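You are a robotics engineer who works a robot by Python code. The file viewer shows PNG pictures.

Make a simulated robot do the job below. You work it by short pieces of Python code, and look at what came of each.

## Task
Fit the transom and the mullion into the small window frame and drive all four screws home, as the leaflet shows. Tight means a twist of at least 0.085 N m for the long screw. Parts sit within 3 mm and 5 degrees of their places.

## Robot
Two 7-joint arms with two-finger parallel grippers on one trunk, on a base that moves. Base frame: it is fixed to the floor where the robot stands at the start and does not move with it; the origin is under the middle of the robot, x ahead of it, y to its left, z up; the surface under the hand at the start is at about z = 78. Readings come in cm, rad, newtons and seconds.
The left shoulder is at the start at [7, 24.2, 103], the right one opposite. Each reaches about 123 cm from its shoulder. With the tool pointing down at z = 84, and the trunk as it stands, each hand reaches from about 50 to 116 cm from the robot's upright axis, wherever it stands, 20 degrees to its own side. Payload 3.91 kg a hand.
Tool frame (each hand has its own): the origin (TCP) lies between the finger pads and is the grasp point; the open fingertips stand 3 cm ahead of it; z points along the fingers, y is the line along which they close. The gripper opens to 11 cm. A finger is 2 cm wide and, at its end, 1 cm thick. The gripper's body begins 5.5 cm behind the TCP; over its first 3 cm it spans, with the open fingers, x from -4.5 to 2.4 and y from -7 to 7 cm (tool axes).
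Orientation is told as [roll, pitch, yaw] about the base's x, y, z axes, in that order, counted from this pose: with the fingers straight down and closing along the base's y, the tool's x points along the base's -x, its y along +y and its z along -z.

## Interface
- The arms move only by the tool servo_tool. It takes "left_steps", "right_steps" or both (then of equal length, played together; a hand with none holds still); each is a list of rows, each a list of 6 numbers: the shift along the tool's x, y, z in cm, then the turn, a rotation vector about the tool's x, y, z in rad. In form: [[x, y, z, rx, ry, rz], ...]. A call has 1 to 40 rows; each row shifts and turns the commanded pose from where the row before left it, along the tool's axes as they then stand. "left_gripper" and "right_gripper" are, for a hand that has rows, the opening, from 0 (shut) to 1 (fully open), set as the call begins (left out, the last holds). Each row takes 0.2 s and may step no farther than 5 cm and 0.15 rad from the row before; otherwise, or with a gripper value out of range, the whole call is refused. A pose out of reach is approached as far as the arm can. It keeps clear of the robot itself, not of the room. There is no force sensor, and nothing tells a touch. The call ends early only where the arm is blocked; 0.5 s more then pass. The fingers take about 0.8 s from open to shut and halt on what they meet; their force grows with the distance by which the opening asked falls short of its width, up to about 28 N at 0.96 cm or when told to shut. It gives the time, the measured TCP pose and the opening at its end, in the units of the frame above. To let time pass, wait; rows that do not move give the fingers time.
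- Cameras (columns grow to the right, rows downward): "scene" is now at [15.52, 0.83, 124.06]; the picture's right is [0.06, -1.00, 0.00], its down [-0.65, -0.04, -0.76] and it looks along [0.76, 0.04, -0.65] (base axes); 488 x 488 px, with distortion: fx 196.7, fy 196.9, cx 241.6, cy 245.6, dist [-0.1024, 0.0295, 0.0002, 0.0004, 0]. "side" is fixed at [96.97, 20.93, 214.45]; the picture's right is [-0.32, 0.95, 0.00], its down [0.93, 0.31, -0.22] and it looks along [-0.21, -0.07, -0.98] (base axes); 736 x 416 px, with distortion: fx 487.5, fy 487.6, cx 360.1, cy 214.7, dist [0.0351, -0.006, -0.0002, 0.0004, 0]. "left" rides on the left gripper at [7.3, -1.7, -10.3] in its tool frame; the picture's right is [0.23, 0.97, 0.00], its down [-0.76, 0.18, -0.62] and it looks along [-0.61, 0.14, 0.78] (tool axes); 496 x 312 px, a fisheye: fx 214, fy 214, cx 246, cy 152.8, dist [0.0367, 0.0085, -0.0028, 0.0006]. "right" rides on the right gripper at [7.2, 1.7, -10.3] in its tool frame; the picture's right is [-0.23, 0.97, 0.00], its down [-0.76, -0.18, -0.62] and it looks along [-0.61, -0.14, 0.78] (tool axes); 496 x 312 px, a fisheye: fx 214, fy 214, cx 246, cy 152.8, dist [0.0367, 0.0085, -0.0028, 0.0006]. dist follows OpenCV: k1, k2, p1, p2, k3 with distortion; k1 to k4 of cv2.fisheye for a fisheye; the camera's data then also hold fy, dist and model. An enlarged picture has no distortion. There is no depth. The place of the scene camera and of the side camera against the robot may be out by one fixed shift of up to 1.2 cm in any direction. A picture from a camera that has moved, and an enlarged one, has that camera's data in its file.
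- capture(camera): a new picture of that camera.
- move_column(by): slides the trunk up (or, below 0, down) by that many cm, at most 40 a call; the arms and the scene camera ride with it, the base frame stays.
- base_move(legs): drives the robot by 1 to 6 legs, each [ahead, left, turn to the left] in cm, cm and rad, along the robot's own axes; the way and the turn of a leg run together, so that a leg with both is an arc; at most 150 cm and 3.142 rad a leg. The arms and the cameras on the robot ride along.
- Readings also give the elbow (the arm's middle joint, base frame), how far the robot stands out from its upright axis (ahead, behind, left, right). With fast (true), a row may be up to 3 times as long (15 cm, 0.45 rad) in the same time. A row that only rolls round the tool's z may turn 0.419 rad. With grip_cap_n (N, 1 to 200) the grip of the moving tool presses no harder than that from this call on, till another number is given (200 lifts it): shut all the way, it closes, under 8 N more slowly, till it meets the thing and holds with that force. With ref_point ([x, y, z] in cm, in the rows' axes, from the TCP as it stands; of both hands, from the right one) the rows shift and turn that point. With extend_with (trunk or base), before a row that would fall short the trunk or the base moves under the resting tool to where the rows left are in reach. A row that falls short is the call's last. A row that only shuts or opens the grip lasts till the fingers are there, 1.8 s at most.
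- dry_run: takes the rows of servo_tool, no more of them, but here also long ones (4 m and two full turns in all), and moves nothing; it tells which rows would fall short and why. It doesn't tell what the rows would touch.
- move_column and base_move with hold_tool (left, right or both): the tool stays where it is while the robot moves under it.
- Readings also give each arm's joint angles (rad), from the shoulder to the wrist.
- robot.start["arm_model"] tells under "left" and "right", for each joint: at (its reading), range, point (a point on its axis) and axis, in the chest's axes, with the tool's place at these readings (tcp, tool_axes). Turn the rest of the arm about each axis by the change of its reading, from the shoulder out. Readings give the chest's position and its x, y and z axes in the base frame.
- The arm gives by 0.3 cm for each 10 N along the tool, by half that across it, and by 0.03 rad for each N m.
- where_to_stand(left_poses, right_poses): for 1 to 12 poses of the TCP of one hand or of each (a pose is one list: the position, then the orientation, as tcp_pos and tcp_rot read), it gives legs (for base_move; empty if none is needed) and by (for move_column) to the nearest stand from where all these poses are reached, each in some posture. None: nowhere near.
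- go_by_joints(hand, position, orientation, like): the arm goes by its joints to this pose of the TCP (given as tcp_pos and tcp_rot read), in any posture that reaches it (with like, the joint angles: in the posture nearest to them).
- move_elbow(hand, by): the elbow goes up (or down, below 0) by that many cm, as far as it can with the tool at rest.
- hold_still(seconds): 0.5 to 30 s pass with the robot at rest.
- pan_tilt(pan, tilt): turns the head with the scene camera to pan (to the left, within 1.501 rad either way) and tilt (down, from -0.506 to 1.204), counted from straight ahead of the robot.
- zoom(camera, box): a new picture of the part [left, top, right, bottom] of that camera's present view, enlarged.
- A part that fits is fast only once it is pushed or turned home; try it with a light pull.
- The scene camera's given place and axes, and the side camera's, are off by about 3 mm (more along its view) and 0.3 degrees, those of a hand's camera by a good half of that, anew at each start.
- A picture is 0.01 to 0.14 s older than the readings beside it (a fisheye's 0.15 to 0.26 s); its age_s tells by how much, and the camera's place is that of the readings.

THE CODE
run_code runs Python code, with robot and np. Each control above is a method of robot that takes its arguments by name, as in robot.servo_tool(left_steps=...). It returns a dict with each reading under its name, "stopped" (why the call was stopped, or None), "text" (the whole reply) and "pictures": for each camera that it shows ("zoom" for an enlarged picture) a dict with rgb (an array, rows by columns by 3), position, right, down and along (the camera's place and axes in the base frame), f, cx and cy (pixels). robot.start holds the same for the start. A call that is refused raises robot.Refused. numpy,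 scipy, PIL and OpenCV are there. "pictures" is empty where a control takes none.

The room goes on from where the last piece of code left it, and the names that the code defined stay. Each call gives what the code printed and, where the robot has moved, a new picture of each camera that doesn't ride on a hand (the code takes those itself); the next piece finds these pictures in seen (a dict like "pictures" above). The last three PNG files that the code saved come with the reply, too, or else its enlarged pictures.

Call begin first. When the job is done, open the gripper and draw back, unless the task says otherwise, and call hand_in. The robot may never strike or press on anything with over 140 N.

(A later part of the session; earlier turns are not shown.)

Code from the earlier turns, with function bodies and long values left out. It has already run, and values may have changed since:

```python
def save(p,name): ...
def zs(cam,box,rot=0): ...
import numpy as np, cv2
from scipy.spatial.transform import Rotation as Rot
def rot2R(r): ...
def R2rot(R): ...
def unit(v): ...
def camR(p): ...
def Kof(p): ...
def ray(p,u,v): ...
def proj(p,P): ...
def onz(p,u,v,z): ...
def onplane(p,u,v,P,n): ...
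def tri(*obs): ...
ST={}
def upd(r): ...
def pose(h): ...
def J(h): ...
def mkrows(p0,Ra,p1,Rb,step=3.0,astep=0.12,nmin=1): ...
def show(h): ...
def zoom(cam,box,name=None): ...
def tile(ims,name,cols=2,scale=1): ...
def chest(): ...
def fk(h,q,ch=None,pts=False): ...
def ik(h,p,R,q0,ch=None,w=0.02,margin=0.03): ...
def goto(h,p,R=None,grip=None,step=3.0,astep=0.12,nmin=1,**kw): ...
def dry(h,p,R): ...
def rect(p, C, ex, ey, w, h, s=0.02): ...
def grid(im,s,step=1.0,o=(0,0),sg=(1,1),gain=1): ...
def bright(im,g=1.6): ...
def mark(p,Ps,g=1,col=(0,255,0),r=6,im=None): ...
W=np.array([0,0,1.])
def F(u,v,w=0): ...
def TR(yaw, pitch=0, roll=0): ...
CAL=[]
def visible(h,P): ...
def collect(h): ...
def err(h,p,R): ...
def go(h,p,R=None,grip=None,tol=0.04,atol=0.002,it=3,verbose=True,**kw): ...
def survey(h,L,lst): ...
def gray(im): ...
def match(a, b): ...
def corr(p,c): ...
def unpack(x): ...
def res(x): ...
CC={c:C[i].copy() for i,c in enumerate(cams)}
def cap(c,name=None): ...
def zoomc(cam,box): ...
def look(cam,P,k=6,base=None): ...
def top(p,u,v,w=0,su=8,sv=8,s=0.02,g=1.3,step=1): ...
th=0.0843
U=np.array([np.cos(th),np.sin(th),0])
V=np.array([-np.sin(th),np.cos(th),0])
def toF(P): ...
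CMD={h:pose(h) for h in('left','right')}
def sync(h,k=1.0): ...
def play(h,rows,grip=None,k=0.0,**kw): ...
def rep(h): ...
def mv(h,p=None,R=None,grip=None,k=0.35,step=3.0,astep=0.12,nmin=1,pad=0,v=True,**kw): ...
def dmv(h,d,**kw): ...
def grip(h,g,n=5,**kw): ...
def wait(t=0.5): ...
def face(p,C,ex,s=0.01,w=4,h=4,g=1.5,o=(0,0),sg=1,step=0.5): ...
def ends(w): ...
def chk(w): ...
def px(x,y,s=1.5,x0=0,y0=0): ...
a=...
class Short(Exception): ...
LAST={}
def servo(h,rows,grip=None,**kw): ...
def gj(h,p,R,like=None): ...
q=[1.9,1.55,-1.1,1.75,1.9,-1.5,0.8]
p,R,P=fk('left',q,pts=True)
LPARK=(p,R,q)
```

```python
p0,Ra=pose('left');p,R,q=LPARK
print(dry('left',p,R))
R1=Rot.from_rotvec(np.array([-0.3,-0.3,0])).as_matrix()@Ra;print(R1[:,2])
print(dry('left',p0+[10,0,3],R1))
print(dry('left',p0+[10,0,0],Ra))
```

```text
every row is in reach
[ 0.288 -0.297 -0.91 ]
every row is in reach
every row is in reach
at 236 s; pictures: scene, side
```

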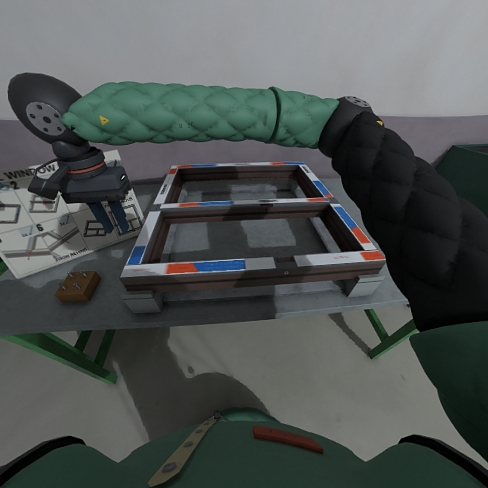

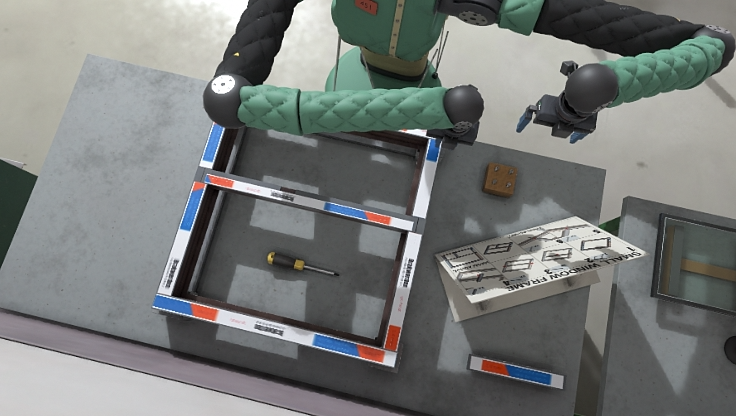

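```python
mv('left',LPARK[0],LPARK[1])
mv('right',F(5.02,17.03,6),TR(th));print(ST['right_elbow'])
mv('right',F(5.02,17.03,-3.8),TR(th),step=2);print(ST['right_elbow'])
wait()
def toolcam(h):
    Ps=[];Rs=[]
    for p in CAL:
        if p['cam']==h:
            a,B=p['tcp'];Ps.append(B.T@(p['position']-a));Rs.append(B.T@camR(p))
    Rm=Rot.from_matrix(np.array(Rs)).mean().as_matrix();c=CC[h]
    print(np.mean(Ps,0),np.std(Ps,0))
    return np.mean(Ps,0)+Rm@c[:3],Rm@Rot.from_rotvec(c[3:]).as_matrix()
TC={h:toolcam(h) for h in('left','right')};print(TC)
def intool(p):
    q=dict(p);q['position']=TC[p['cam']][0];q['right'],q['down'],q['along']=TC[p['cam']][1].T;return q
def lookt(h,Q,k=6):
    b=intool(cap(h));u,v=proj(b,Q);w=496/k
    u=np.clip(u,w/2,496-w/2);v=np.clip(v,w/2,312-w/2)
    return zoomc(h,[u-w/2,v-w/2,u+w/2,v+w/2])
a=lookt('right',[0,0,3]);tile([mark(intool(a),[[0,0,3.5],[0,1.21,3],[0,-1.21,3],[1,1.21,2.5],[-1,1.21,2.5],[1,-1.21,2.5],[-1,-1.21,2.5]],1.3)],'a.png',1,1.5)
```

```text
left F [20.46  37.379 38.55 ] meas-cmd(F) [-0.097  0.016  0.057] [ 0.318 -4.176 -4.166] w 10.99 J [ 2.847  1.559 -2.032  1.768  1.915 -1.497  0.805] t 239.0
right F [ 4.902 17.148  6.2  ] meas-cmd(F) [-0.118  0.118  0.2  ] [ 2.999 -1.003 -2.298] w 2.42 J [ 1.784 -0.3   -1.464  1.595 -1.379  1.599 -1.314] t 240.8
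[56.4, -4.59, 114.44]
right F [ 4.929 17.115 -3.73 ] meas-cmd(F) [-0.091  0.085  0.07 ] [ 2.999 -1.003 -2.298] w 2.42 J [ 1.693 -0.304 -1.585  1.625 -1.47   1.506 -1.299] t 242.7
[57.01, -4.35, 109.24]
[  7.257  -1.733 -10.381] [0.061 0.097 0.074]
[  7.235   1.624 -10.326] [0.078 0.096 0.101]
{'left': (array([  7.526,  -1.69 , -10.435]), array([[ 0.227, -0.761, -0.608],
       [ 0.974,  0.178,  0.141],
       [ 0.001, -0.624,  0.781]])), 'right': (array([  7.282,   1.604, -10.236]), array([[-0.224, -0.762, -0.607],
       [ 0.975, -0.175, -0.14 ],
       [ 0.001, -0.623,  0.782]]))}
at 243 s; pictures: scene, side, a.png
```

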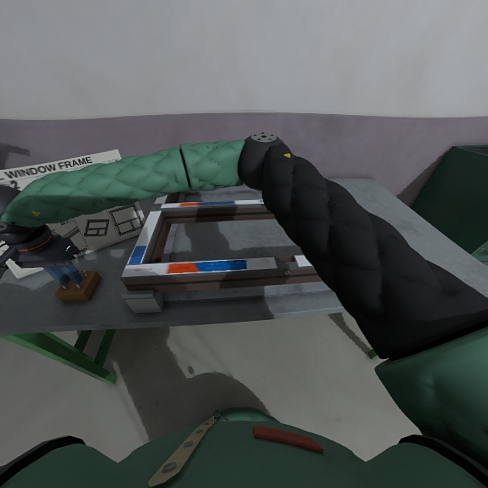

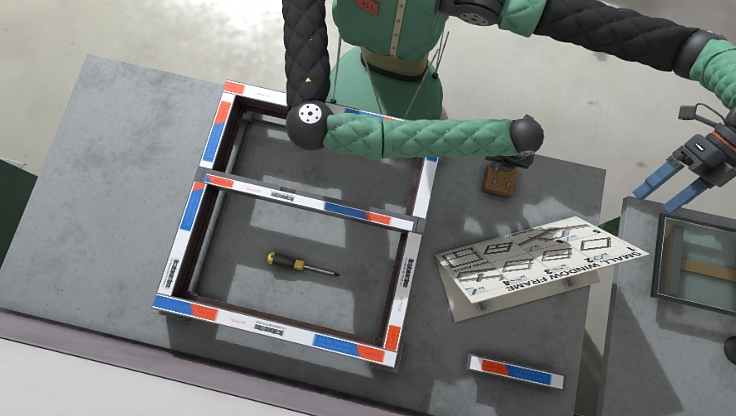

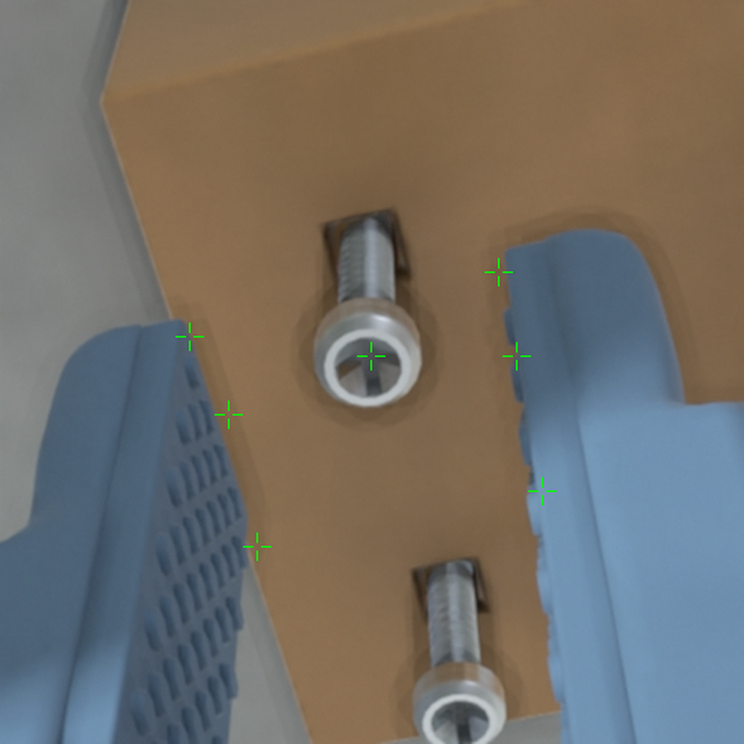

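```python
dmv('right',(0.1,-0.05,-1.3),step=0.5);wait()
a=lookt('right',[0,0,3]);i1=mark(intool(a),[[0,0,2.2]],1.3)
grip('right',0,6)
a=lookt('right',[0,0,3]);i2=mark(intool(a),[[0,0,2.2]],1.3)
dmv('right',(0,0,4.5),step=0.5);wait()
a=lookt('right',[0,0,4.5]);i3=mark(intool(a),[[0,0,2.2],[0,0,5],[0,0,6],[0,0,7],[0,0,8]],1.3)
c=look('scene',CMD['right'][0]-[0,0,5],6)
tile([i1,i2,i3,bright(c)],'a.png',2,1.3)
```

```text
right F [ 5.126 16.948 -5.01 ] meas-cmd(F) [ 0.038 -0.062  0.066] [ 1.949 -0.652 -1.494] w 2.42 J [ 1.681 -0.305 -1.599  1.625 -1.48   1.496 -1.299] t 244.1
right width 0.8
right F [ 5.243 16.908 -0.51 ] meas-cmd(F) [ 0.155 -0.102  0.066] [ 1.951  0.348 -1.495] w 0.8 J [ 1.723 -0.3   -1.545  1.618 -1.438  1.538 -1.307] t 248.5
at 249 s; pictures: scene, side, a.png
```

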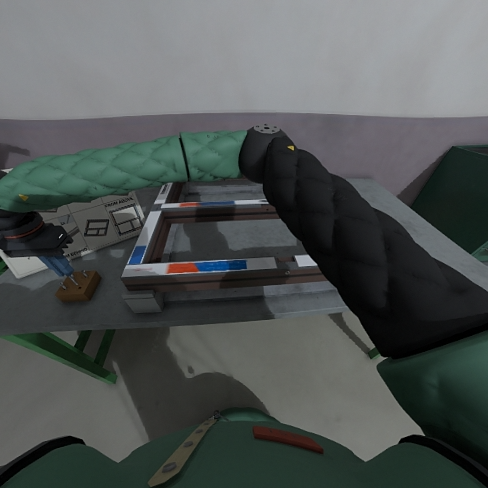

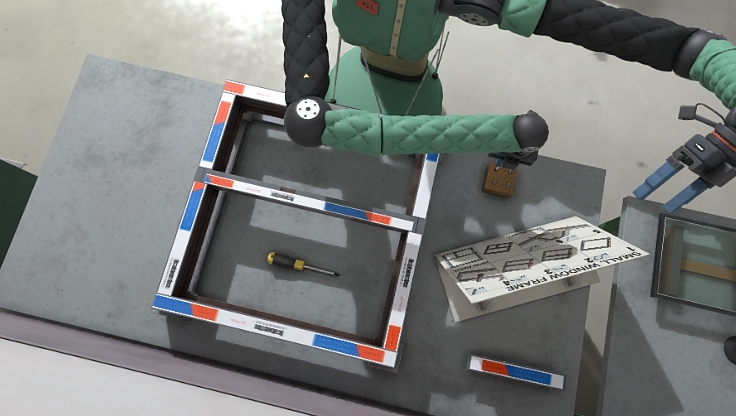

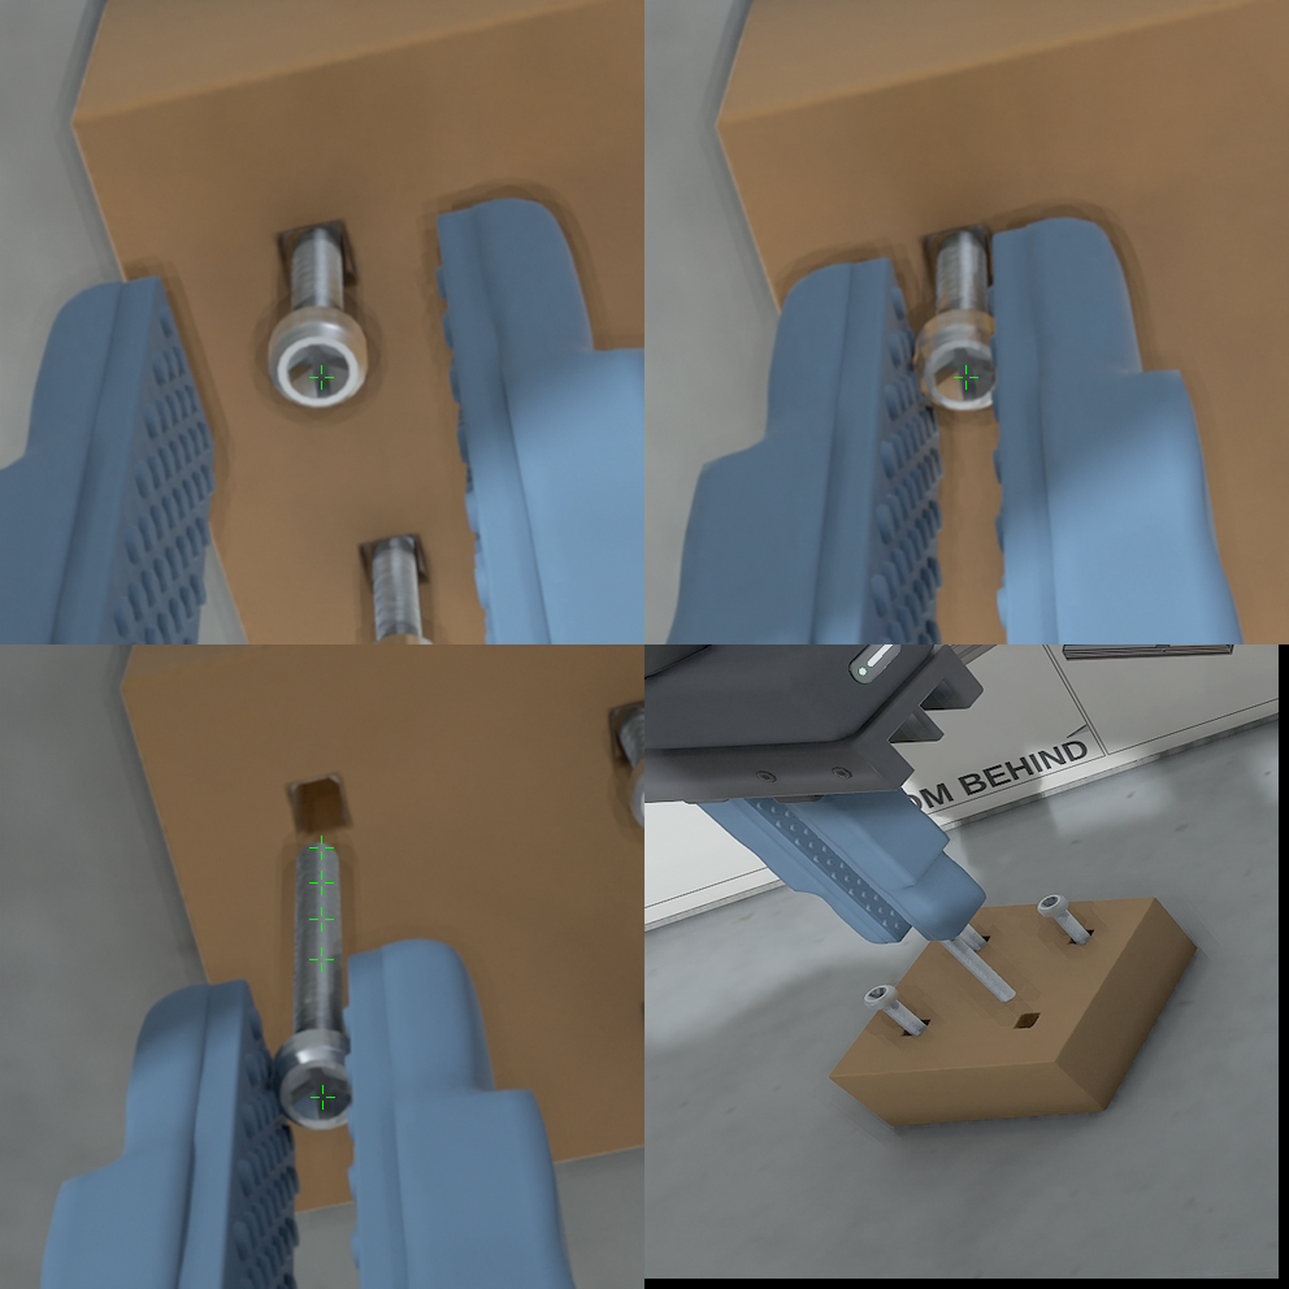

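```python
def RA(z,roll=0,up=W):
    z=unit(z);x=unit(up-np.dot(up,z)*z);R=np.array([x,np.cross(z,x),z]).T
    return R@Rot.from_rotvec([0,0,roll]).as_matrix()
mv('right',F(5,17,14),step=3)
mv('right',F(15,-30,16),TR(th-0.8))
mv('right',F(25,-70,14),TR(th-np.pi/2));print(ST['right_elbow'])
HRt=F(27.9,-62,-1.53)
for d in(12,3):
    q,e=ik('right',HRt-V*d,RA(V),J('right'));print(q,e,fk('right',q,pts=True)[2][3:6])
print(dry('right',F(27.9,-76,8),RA(V)))
```

```text
right F [ 5.094 16.931 14.34 ] meas-cmd(F) [ 0.094 -0.069  0.34 ] [ 0.951  0.349 -1.495] w 0.8 J [ 1.857 -0.3   -1.374  1.545 -1.307  1.677 -1.337] t 250.5
right F [ 15.033 -29.822  16.03 ] meas-cmd(F) [0.033 0.178 0.03 ] [3.563 2.074 2.698] w 0.8 J [ 1.838  0.579 -1.389  2.07  -1.216  1.738 -0.888] t 254.3
right F [ 25.118 -70.205  13.81 ] meas-cmd(F) [ 0.118 -0.205 -0.19 ] [-0.007  6.     2.496] w 0.8 J [ 1.812  1.114 -1.473  1.838 -1.381  1.841 -0.901] t 257.5
[33.16, -70.82, 110.21]
[ 1.151  1.215 -1.275  1.516 -0.116  1.369 -1.677] 2.8596850870595927e-05 [[ 27.511 -73.831  95.195]
 [ 43.745 -72.872  93.024]
 [ 76.121 -63.323  89.495]]
[ 1.092  1.171 -1.206  1.651 -0.162  1.204 -1.637] 3.147619159363896e-05 [[ 28.991 -72.827  93.257]
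 [ 44.892 -69.154  91.585]
 [ 75.363 -54.355  89.494]]
every row is in reach
at 257 s; pictures: scene, side
```

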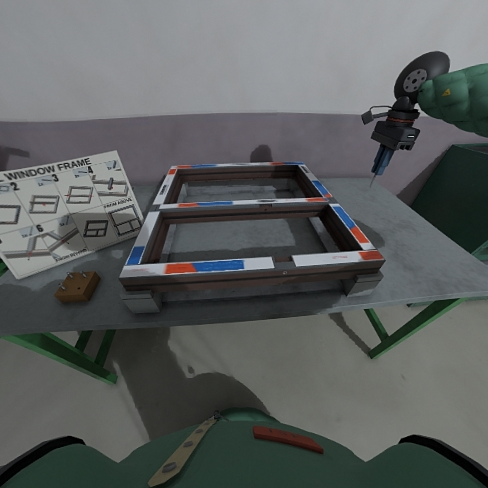

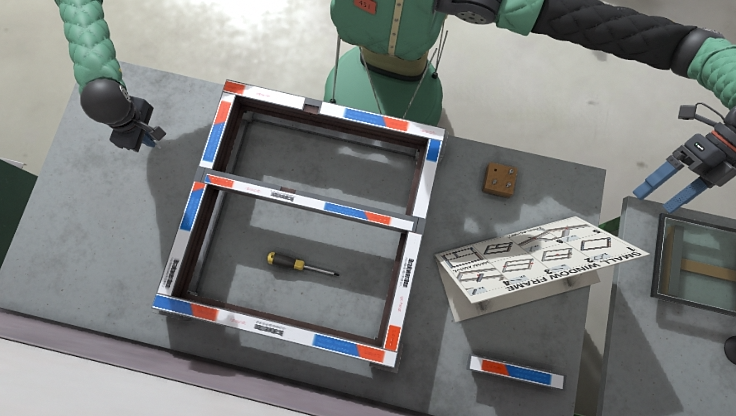

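```python
mv('right',F(27.9,-76,8),RA(V))
mv('right',HRt-V*9.2,RA(V),step=2);print(ST['right_elbow'])
print(dry('left',F(20,0,25),TR(th+0.3)))
mv('left',F(20,0,25),TR(th+0.3),grip=0)
mv('left',F(29,-61,11),TR(th));print(ST['left_elbow'])
wait()
a=lookt('right',[0,0,8]);c=look('left',HRt-V*2,6)
tile([mark(a,[HRt],1.3),mark(c,[HRt],1.3)],'a.png',2,1.5)
```

```text
right F [ 27.65  -76.109   7.92 ] meas-cmd(F) [-0.25  -0.109 -0.08 ] [-1.668  3.41  -7.504] w 0.8 J [ 1.264  1.262 -1.253  1.538 -0.098  1.389 -1.552] t 261.3
right F [ 27.641 -70.99   -1.65 ] meas-cmd(F) [-0.259  0.21  -0.12 ] [-0.292  2.781  1.496] w 0.8 J [ 1.164  1.225 -1.297  1.581 -0.108  1.312 -1.686] t 263.0
[27.35, -73.81, 95.59]
every row is in reach
left F [20.092 -0.113 24.96 ] meas-cmd(F) [ 0.092 -0.113 -0.04 ] [-0.814 -7.572 -4.31 ] w 0.0 J [ 2.468  0.986 -1.998  2.023  2.126 -1.676  1.344] t 267.0
left F [ 29.107 -61.359  10.9  ] meas-cmd(F) [ 0.107 -0.359 -0.1  ] [ 4.997 -4.003 -1.29 ] w 0.0 J [ 2.065 -0.103 -1.876  1.264  2.142 -1.41   1.33 ] t 272.3
[54.73, 14.87, 127.56]
at 273 s; pictures: scene, side, a.png
```

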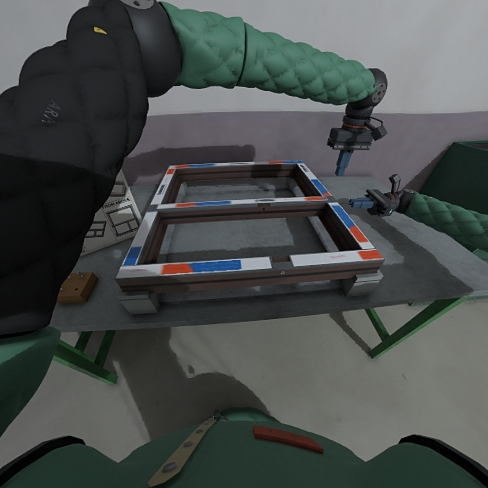

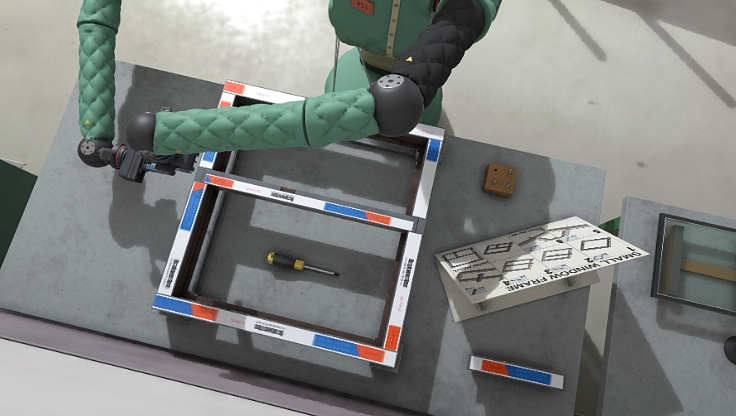

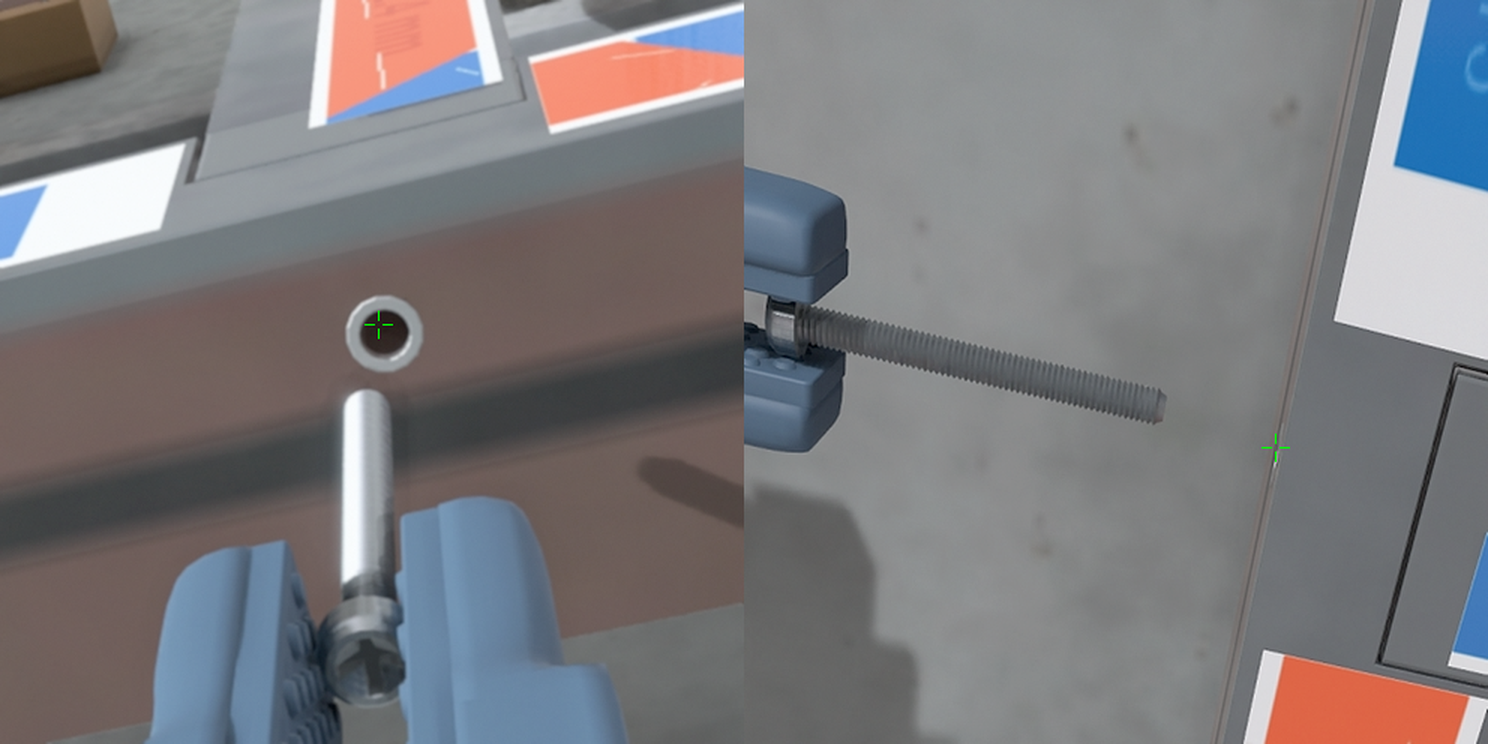

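```python
i1=top(c,27.9,-65,-1.6,3,9,0.0075,1.3,0.5)
tile([i1],'a.png',1)
at=intool(a)
def tplane(p,z,c=(0,0),w=2.4,s=0.005,g=1.2):
    # view on the tool plane z=const : image right = tool y, image up = tool x
    return grid(rect(intool(p),[c[0],c[1],z],np.array([0,1.,0]),np.array([-1.,0,0]),w,w,s),s,0.2,(c[1],c[0]),(1,-1),g)
tile([tplane(a,7.5),tplane(a,9.05)],'b.png',2)
```

```text
at 273 s; pictures: a.png, b.png
```

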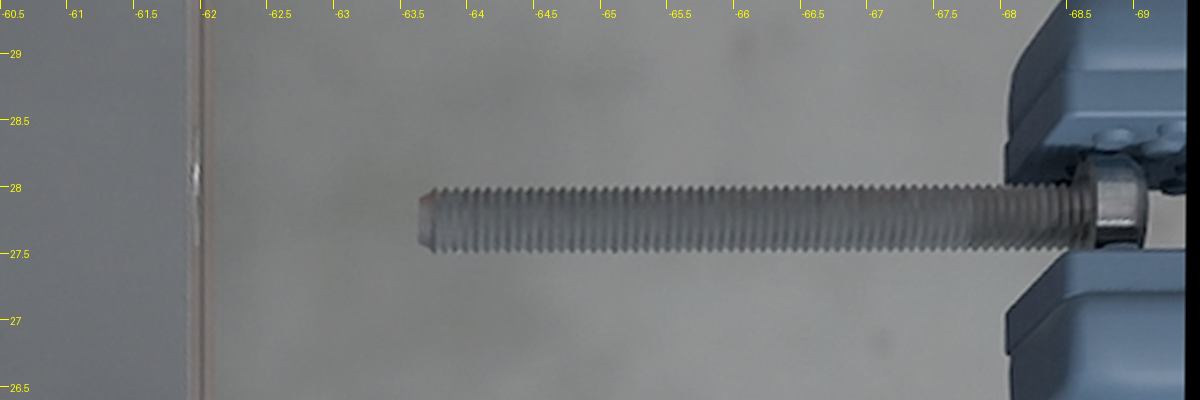

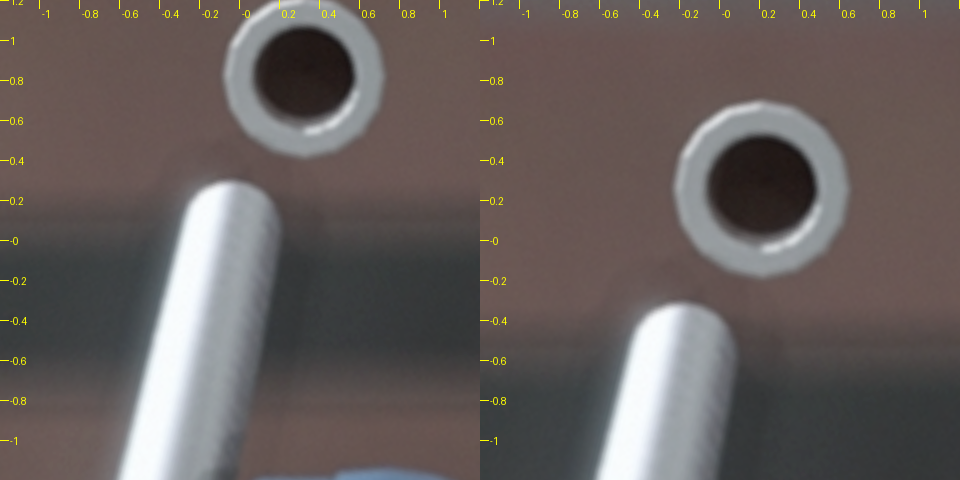

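```python
dmv('right',(0.24,1.25,0.14),step=0.4,pad=1);wait()
def both(zt,P=None,w=-1.53,v=-64.5):
    a=lookt('right',[0,0,zt]);c=look('left',F(27.9,v,w),6)
    return a,c
a,c=both(8)
tile([tplane(a,7.5),tplane(a,8.0),top(c,27.9,-63,-1.53,2.4,2.4,0.005,1.3,0.2)],'a.png',3)
```

```text
right F [ 28.024 -70.019  -1.57 ] meas-cmd(F) [-0.025 -0.142 -0.138] [1.174 2.669 3.787] w 0.8 J [ 1.204  1.222 -1.333  1.611 -0.103  1.278 -1.681] t 274.6
at 275 s; pictures: scene, side, a.png
```

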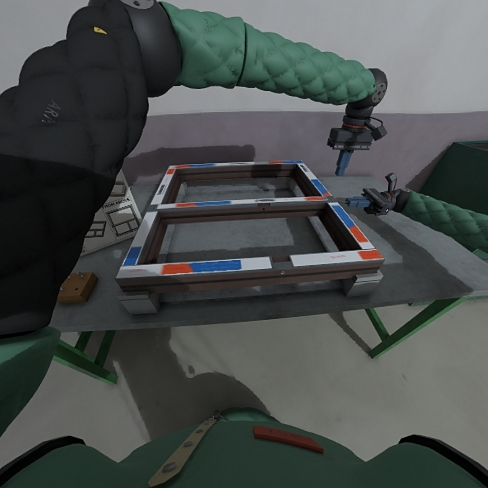

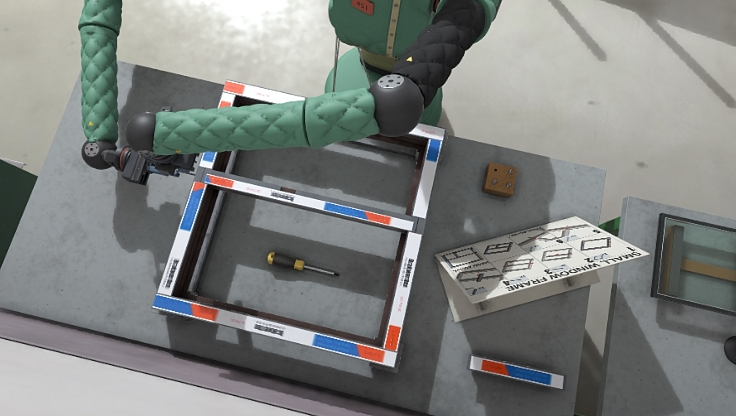

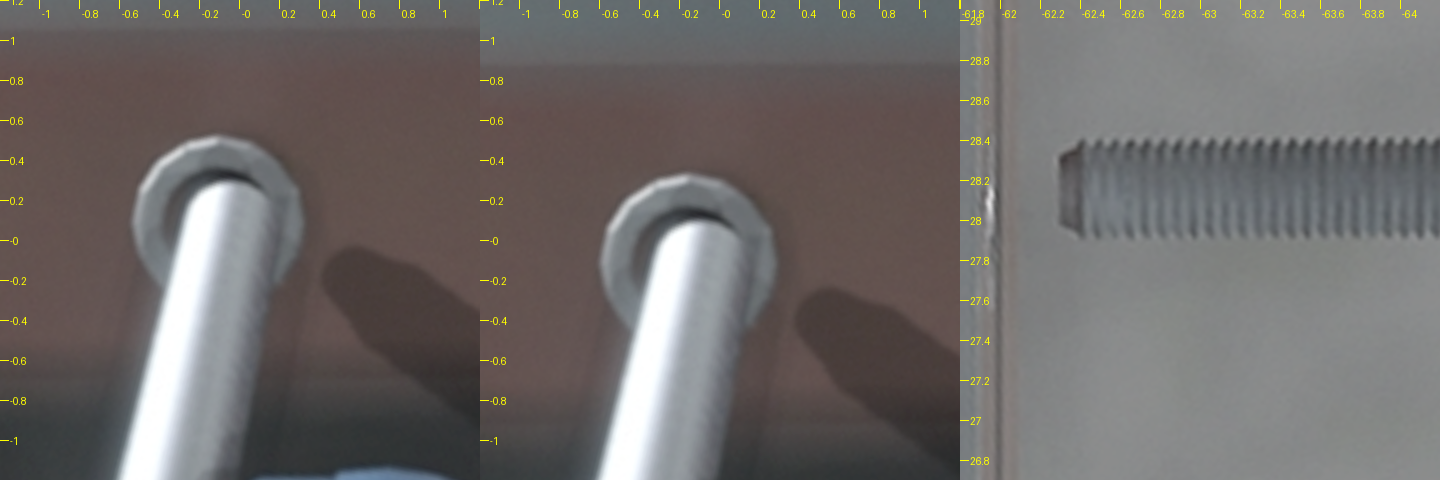

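```python
from scipy.ndimage import map_coordinates,gaussian_filter
def circfit(img,s,r,rng,angs,sign=1,c0=(0,0),dr=0.02):
    # centre (image right, image up) of a circle edge, inside brighter for sign=1
    H,Wd=img.shape;g=gaussian_filter(img,1.5);best=None
    c=np.array(c0,float)
    for step,n in((0.03,int(rng/0.03)),(0.005,7)):
        X,Y=np.meshgrid(c[0]+np.arange(-n,n+1)*step,c[1]+np.arange(-n,n+1)*step)
        sc=0
        for rr,sg in((r-dr,1),(r+dr,-1)):
            xs=(X[...,None]+rr*np.cos(angs))/s+Wd//2;ys=-(Y[...,None]+rr*np.sin(angs))/s+H//2
            sc=sc+sg*map_coordinates(g,[ys,xs],order=1,mode='nearest')
        sc=np.clip(sign*sc,-25,25).mean(-1)
        k=np.unravel_index(sc.argmax(),sc.shape);c=np.array([X[k],Y[k]])
    return c,sc.max()
def ringtool(p,z,rng=0.6):
    im=rect(intool(p),[0,0,z],np.array([0,1.,0]),np.array([-1.,0,0]),2.6,2.6,0.005).astype(float)
    c,sc=circfit(im[...,1]*1.5+im[...,2]*0.5-im[...,0],0.005,0.43,rng,np.radians(np.arange(-25,185,5)))
    return np.array([c[1],c[0]]),sc
print(ringtool(a,7.93))
TIP=np.array([0.05,-0.04])
for i in range(6):
    a=lookt('right',[0,0,8]);hxy,sc=ringtool(a,7.93);e=hxy-TIP;print(e,sc)
    if np.linalg.norm(e)<0.04:break
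    play('right',[[e[0]*0.8,e[1]*0.8,0,0,0,0]]);wait()
a,c=both(8)
tile([tplane(a,7.5),top(c,27.9,-63,-1.53,2.4,2.4,0.005,1.3,0.2)],'a.png',3)
```

```text
(array([-0.095, -0.16 ]), np.float64(25.0))
[-0.14 -0.12] 25.0
[-0.05 -0.02] 25.0
[-0.05  -0.025] 25.0
[0.055 0.01 ] 25.0
[0.055 0.01 ] 25.0
[-0.06  0.01] 25.0
at 281 s; pictures: scene, side, a.png
```

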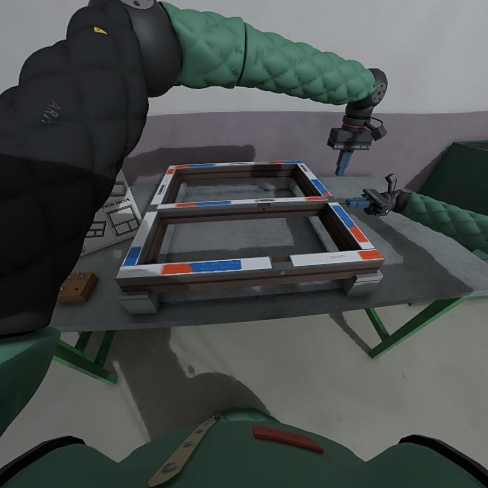

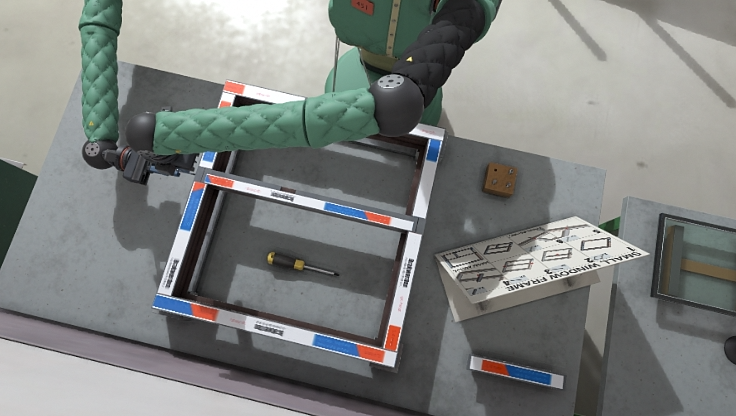

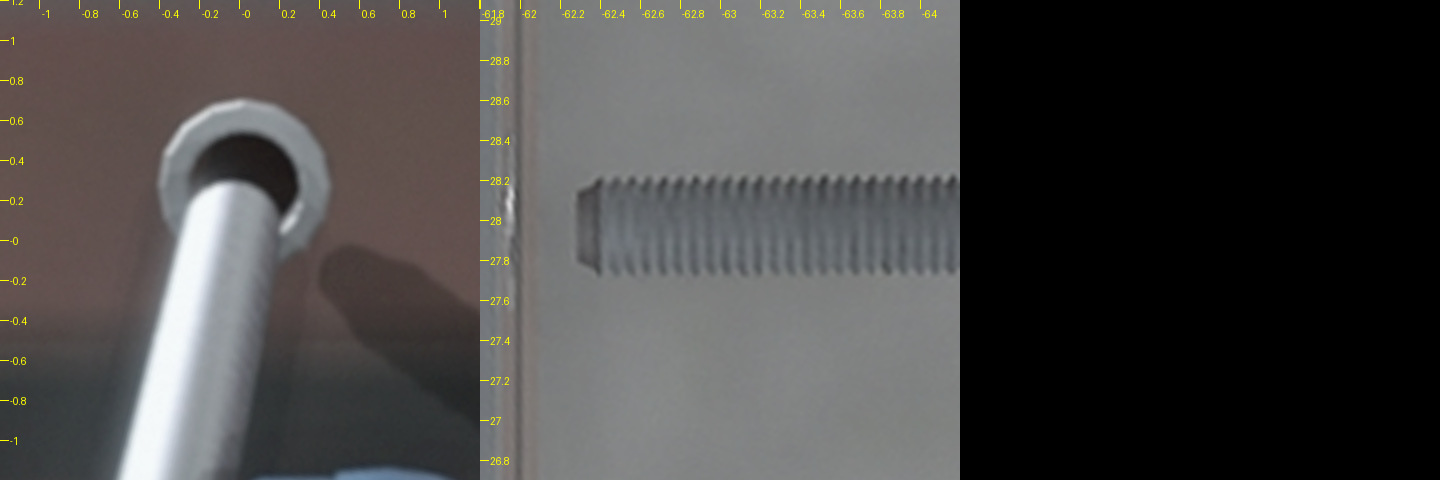

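```python
dmv('right',(0,0.8,0.02),step=0.2,pad=1);wait()
a,c=both(7)
tile([a,top(c,27.9,-64.5,-1.53,3,7,0.0075,1.3,0.5)],'a.png',2)
```

```text
right F [ 28.    -69.124  -1.63 ] meas-cmd(F) [ 0.058 -0.047 -0.066] [1.213 2.657 1.787] w 0.8 J [ 1.199  1.218 -1.33   1.623 -0.106  1.262 -1.682] t 282.2
at 283 s; pictures: scene, side, a.png
```

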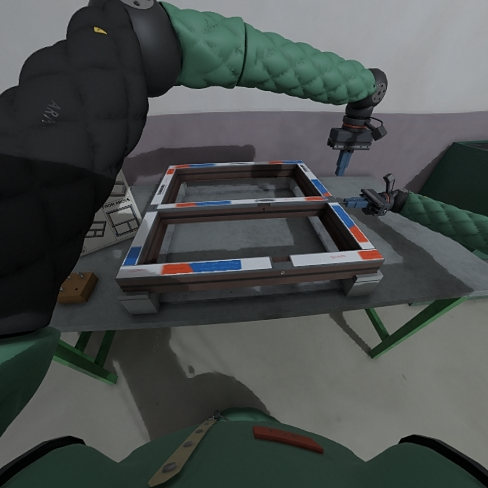

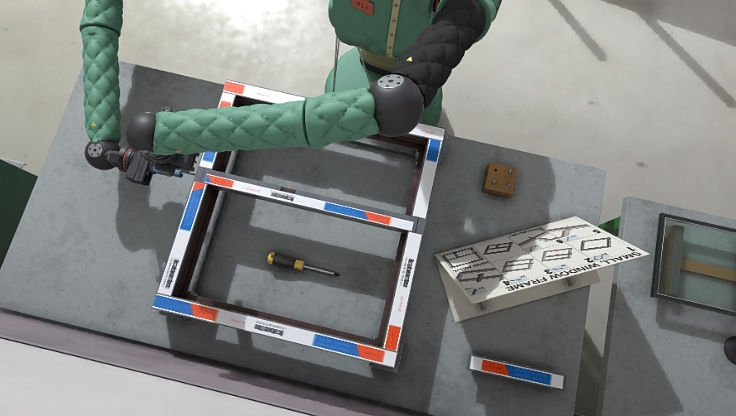

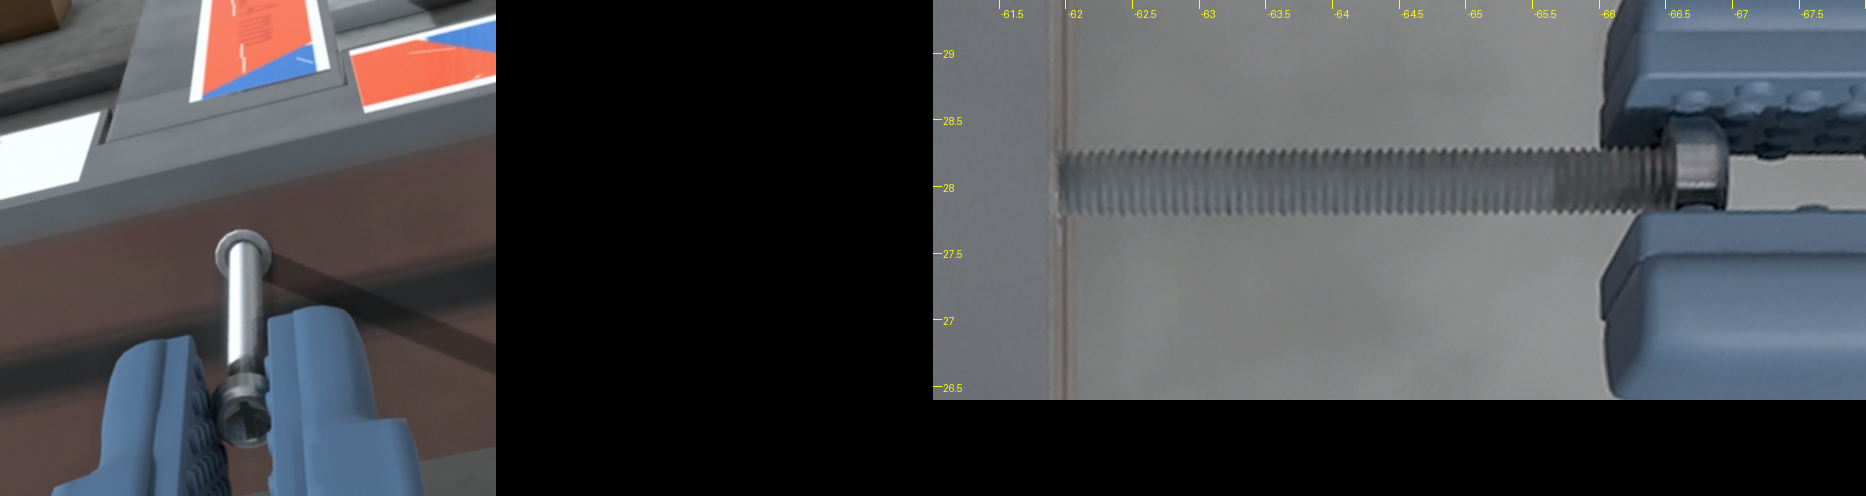

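```python
ims=[]
for d in(2.0,1.2,0.4,0.3):
    dmv('right',(0,d,0),step=0.25,pad=1);wait()
    c=look('left',F(27.9,-63.5,-1.53),6);ims.append(top(c,28,-63.5,-1.53,2.2,4,0.008,1.3,0.5))
tile(ims,'a.png',2)
```

```text
right F [ 27.965 -67.164  -1.7  ] meas-cmd(F) [ 0.023 -0.087 -0.136] [ 1.187  2.665 -0.213] w 0.8 J [ 1.192  1.21  -1.323  1.653 -0.112  1.225 -1.677] t 284.7
right F [ 27.967 -65.95   -1.71 ] meas-cmd(F) [ 0.026 -0.073 -0.146] [1.234 3.688 3.787] w 0.8 J [ 1.19   1.203 -1.319  1.669 -0.115  1.204 -1.672] t 286.5
right F [ 27.978 -65.579  -1.51 ] meas-cmd(F) [ 0.037 -0.103  0.054] [0.81  1.733 2.787] w 0.8 J [ 1.189  1.201 -1.319  1.676 -0.117  1.194 -1.672] t 287.7
right F [ 27.854 -65.268  -1.7  ] meas-cmd(F) [-0.087 -0.091 -0.136] [0.3   1.816 2.972] w 0.8 J [ 1.189  1.199 -1.318  1.679 -0.119  1.189 -1.67 ] t 288.9
at 289 s; pictures: scene, side, a.png
```

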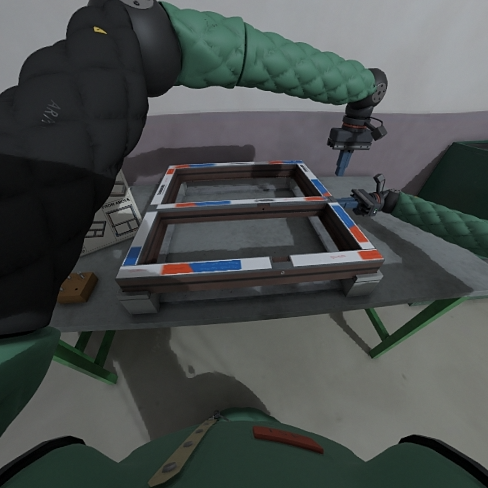

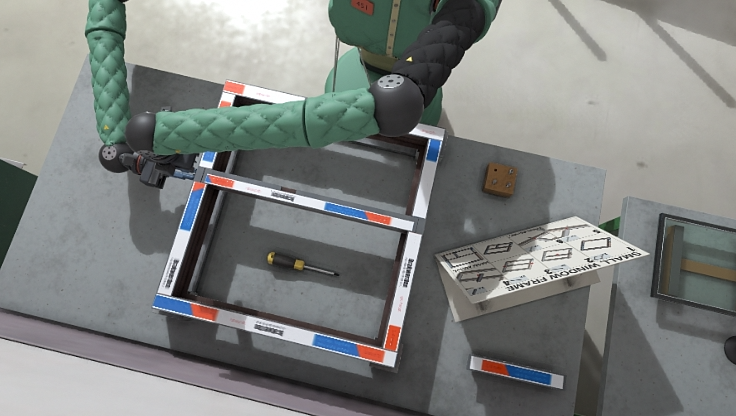

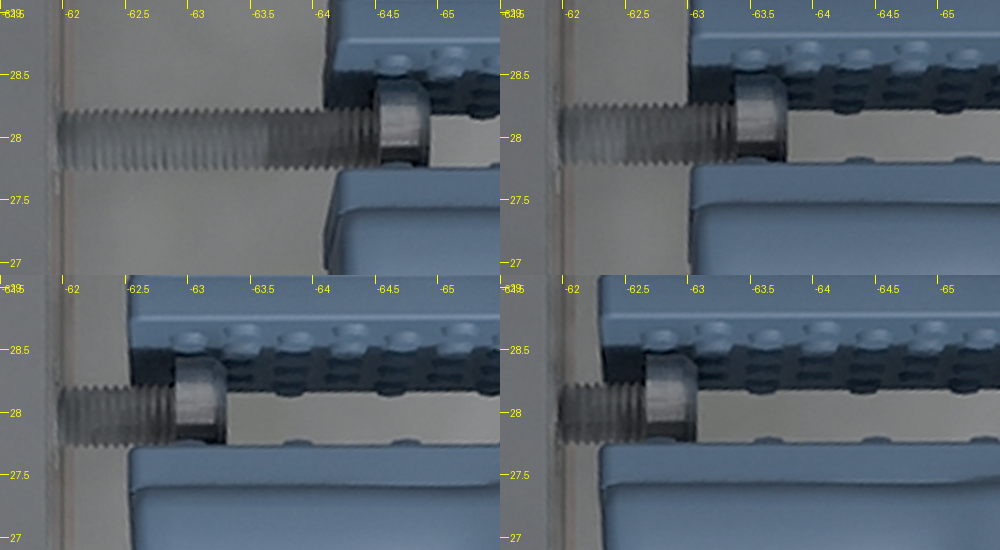

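```python
def obs(): 
    c=look('left',F(27.9,-63,-1.53),6);return top(c,28,-63,-1.53,2.0,3,0.008,1.3,0.5)
ims=[]
grip('right',0.15,4);ims.append(obs())
dmv('right',(0,-0.33,0),pad=1);wait();grip('right',0,5);ims.append(obs())
for d in(0.2,0.15,0.15,0.15):
    dmv('right',(0,d,0),step=0.25,pad=1);wait();ims.append(obs())
tile(ims,'a.png',3)
```

```text
right width 1.56
right F [ 27.888 -65.582  -1.77 ] meas-cmd(F) [-0.054 -0.075 -0.206] [2.393 4.351 0.786] w 1.56 J [ 1.187  1.201 -1.316  1.676 -0.117  1.194 -1.67 ] t 291.1
right width 0.79
right F [ 27.889 -65.562  -1.75 ] meas-cmd(F) [-0.052 -0.255 -0.186] [3.295 5.027 1.785] w 0.79 J [ 1.187  1.199 -1.316  1.676 -0.117  1.194 -1.67 ] t 293.5
right F [ 27.91  -65.553  -1.75 ] meas-cmd(F) [-0.031 -0.397 -0.186] [1.772 2.436 0.786] w 0.79 J [ 1.187  1.199 -1.316  1.677 -0.117  1.192 -1.669] t 294.5
right F [ 27.92  -65.554  -1.76 ] meas-cmd(F) [-0.021 -0.548 -0.196] [ 4.465  2.842 -1.215] w 0.79 J [ 1.185  1.201 -1.314  1.677 -0.115  1.189 -1.67 ] t 295.5
right F [ 27.943 -65.396  -1.54 ] meas-cmd(F) [ 0.002 -0.539  0.024] [ 2.36   3.258 -1.214] w 0.79 J [ 1.185  1.199 -1.314  1.681 -0.117  1.187 -1.669] t 296.7
at 297 s; pictures: scene, side, a.png
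```

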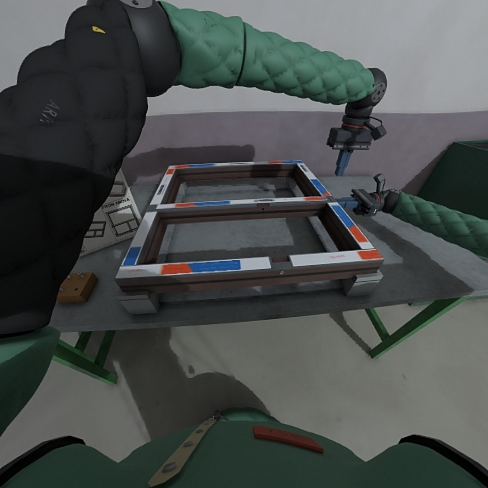

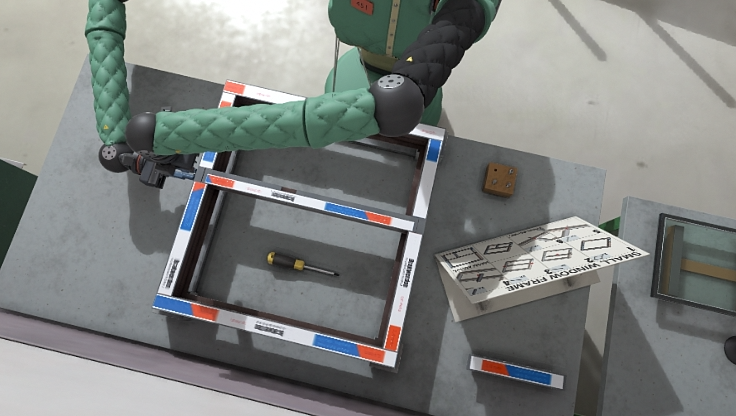

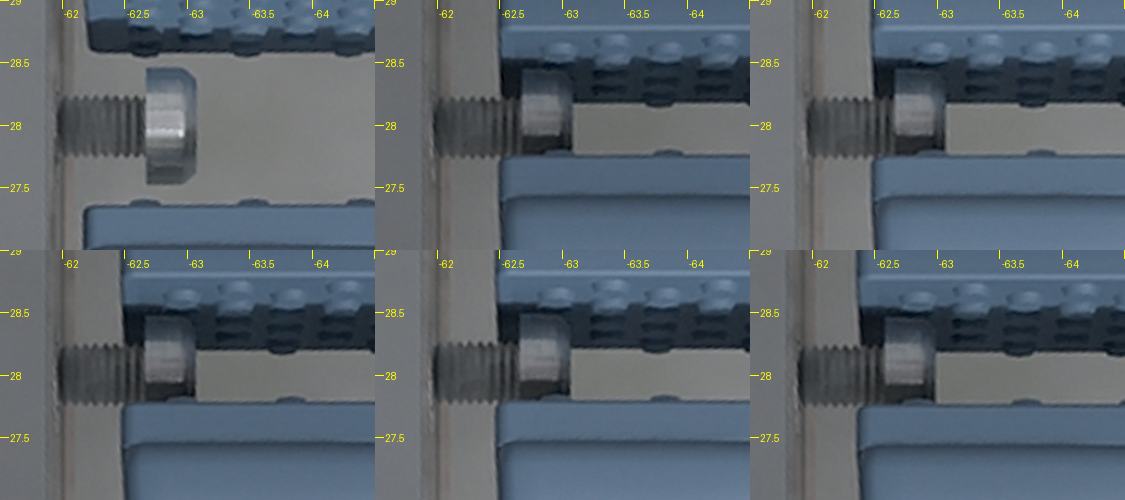

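```python
def roll(h,ang,adv=0,grip=None,st=0.3,**kw):
    n=int(np.ceil(abs(ang)/st));return play(h,[[0,0,adv/n,0,0,ang/n]]*n,grip,**kw)
def headv(h,z=2.45,g=1.3): return tplane(lookt(h,[0,0,z]),z,w=1.6,s=0.0064,g=g)
dmv('right',(0,-0.3,0),pad=1);wait();ims=[obs(),headv('right')]
roll('right',np.pi/2);wait();rep('right');ims+=[obs(),headv('right')]
grip('right',0.15,4);ims+=[obs(),headv('right')]
tile(ims,'a.png',2)
```

```text
right F [ 27.967 -65.357  -1.54 ] meas-cmd(F) [ 0.025 -0.201  0.024] [2.161 4.446 3.786] w 0.79 J [ 1.185  1.199 -1.314  1.677 -0.119  1.19  -1.669] t 297.7
right F [ 27.988 -65.339  -1.62 ] meas-cmd(F) [ 0.047 -0.183 -0.056] [ 5.313 -4.966  1.777] w 0.79 J [ 1.415  1.206 -1.611  1.677 -0.005  1.185 -0.204] t 300.4
right width 1.58
at 302 s; pictures: scene, side, a.png
```

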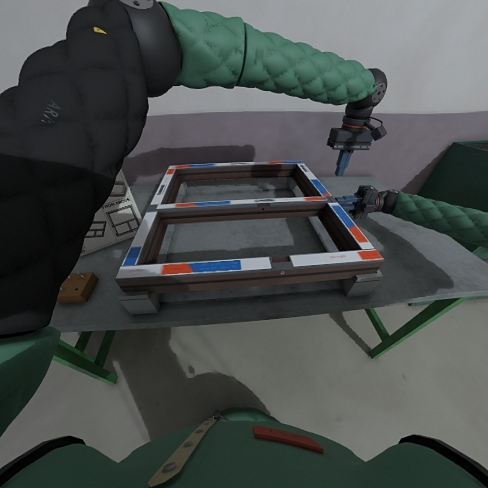

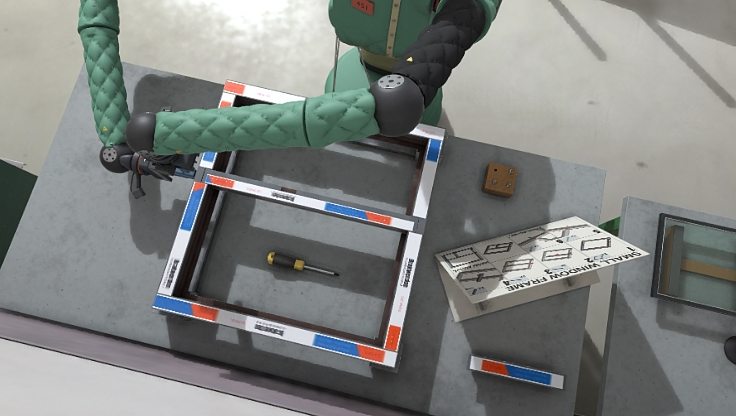

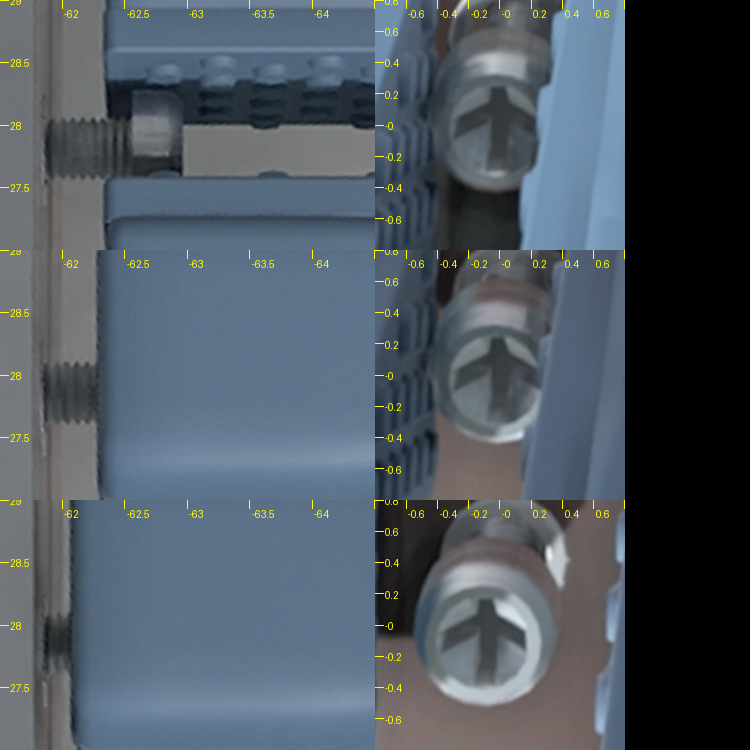

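```python
play('right',[[0,0,-0.22,0,0,0]])
roll('right',-np.pi/2);wait();ims=[obs(),headv('right')]
roll('right',-1.2)
def stroke(h,ang=np.pi,push=0.15,adv=0.04,op=0.15):
    grip_=play(h,[[0.]*6]*3,0)
    n=int(np.ceil(ang/0.3))
    play(h,[[0,0,push,0,0,0]]+[[0,0,adv/n,0,0,ang/n]]*n+[[0,0,-push,0,0,0]])
    w=ST[h+'_grip_width']
    play(h,[[0.]*6]*3,op)
    print('w',w,end=' ');rep(h)
for i in range(4):
    stroke('right')
    if i<3: roll('right',-np.pi,st=0.4)
roll('right',-np.pi+1.2,st=0.4);wait();ims+=[obs(),headv('right')]
tile(ims,'a.png',2)
```

```text
w 0.77 right F [ 27.891 -65.542  -1.66 ] meas-cmd(F) [-0.051 -0.205 -0.096] [ 6.818 -1.76  -0.842] w 1.67 J [ 1.45   1.208 -1.66   1.677  0.016  1.185  0.148] t 310.3
w 0.77 right F [ 27.84  -65.437  -1.68 ] meas-cmd(F) [-0.102 -0.14  -0.116] [ 5.891 -3.762 -0.474] w 1.68 J [ 1.478  1.208 -1.689  1.679  0.028  1.185  0.143] t 317.3
w 0.8 right F [ 27.962 -65.528  -1.77 ] meas-cmd(F) [ 0.021 -0.271 -0.206] [ 2.156 -0.767  0.969] w 1.68 J [ 1.452  1.208 -1.665  1.676  0.014  1.187  0.145] t 324.4
w 0.77 right F [ 27.946 -65.597  -1.58 ] meas-cmd(F) [ 0.005 -0.38  -0.016] [ 4.95   0.235 -1.122] w 1.65 J [ 1.491  1.21  -1.703  1.679  0.031  1.185  0.143] t 331.4
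at 334 s; pictures: scene, side, a.png
```

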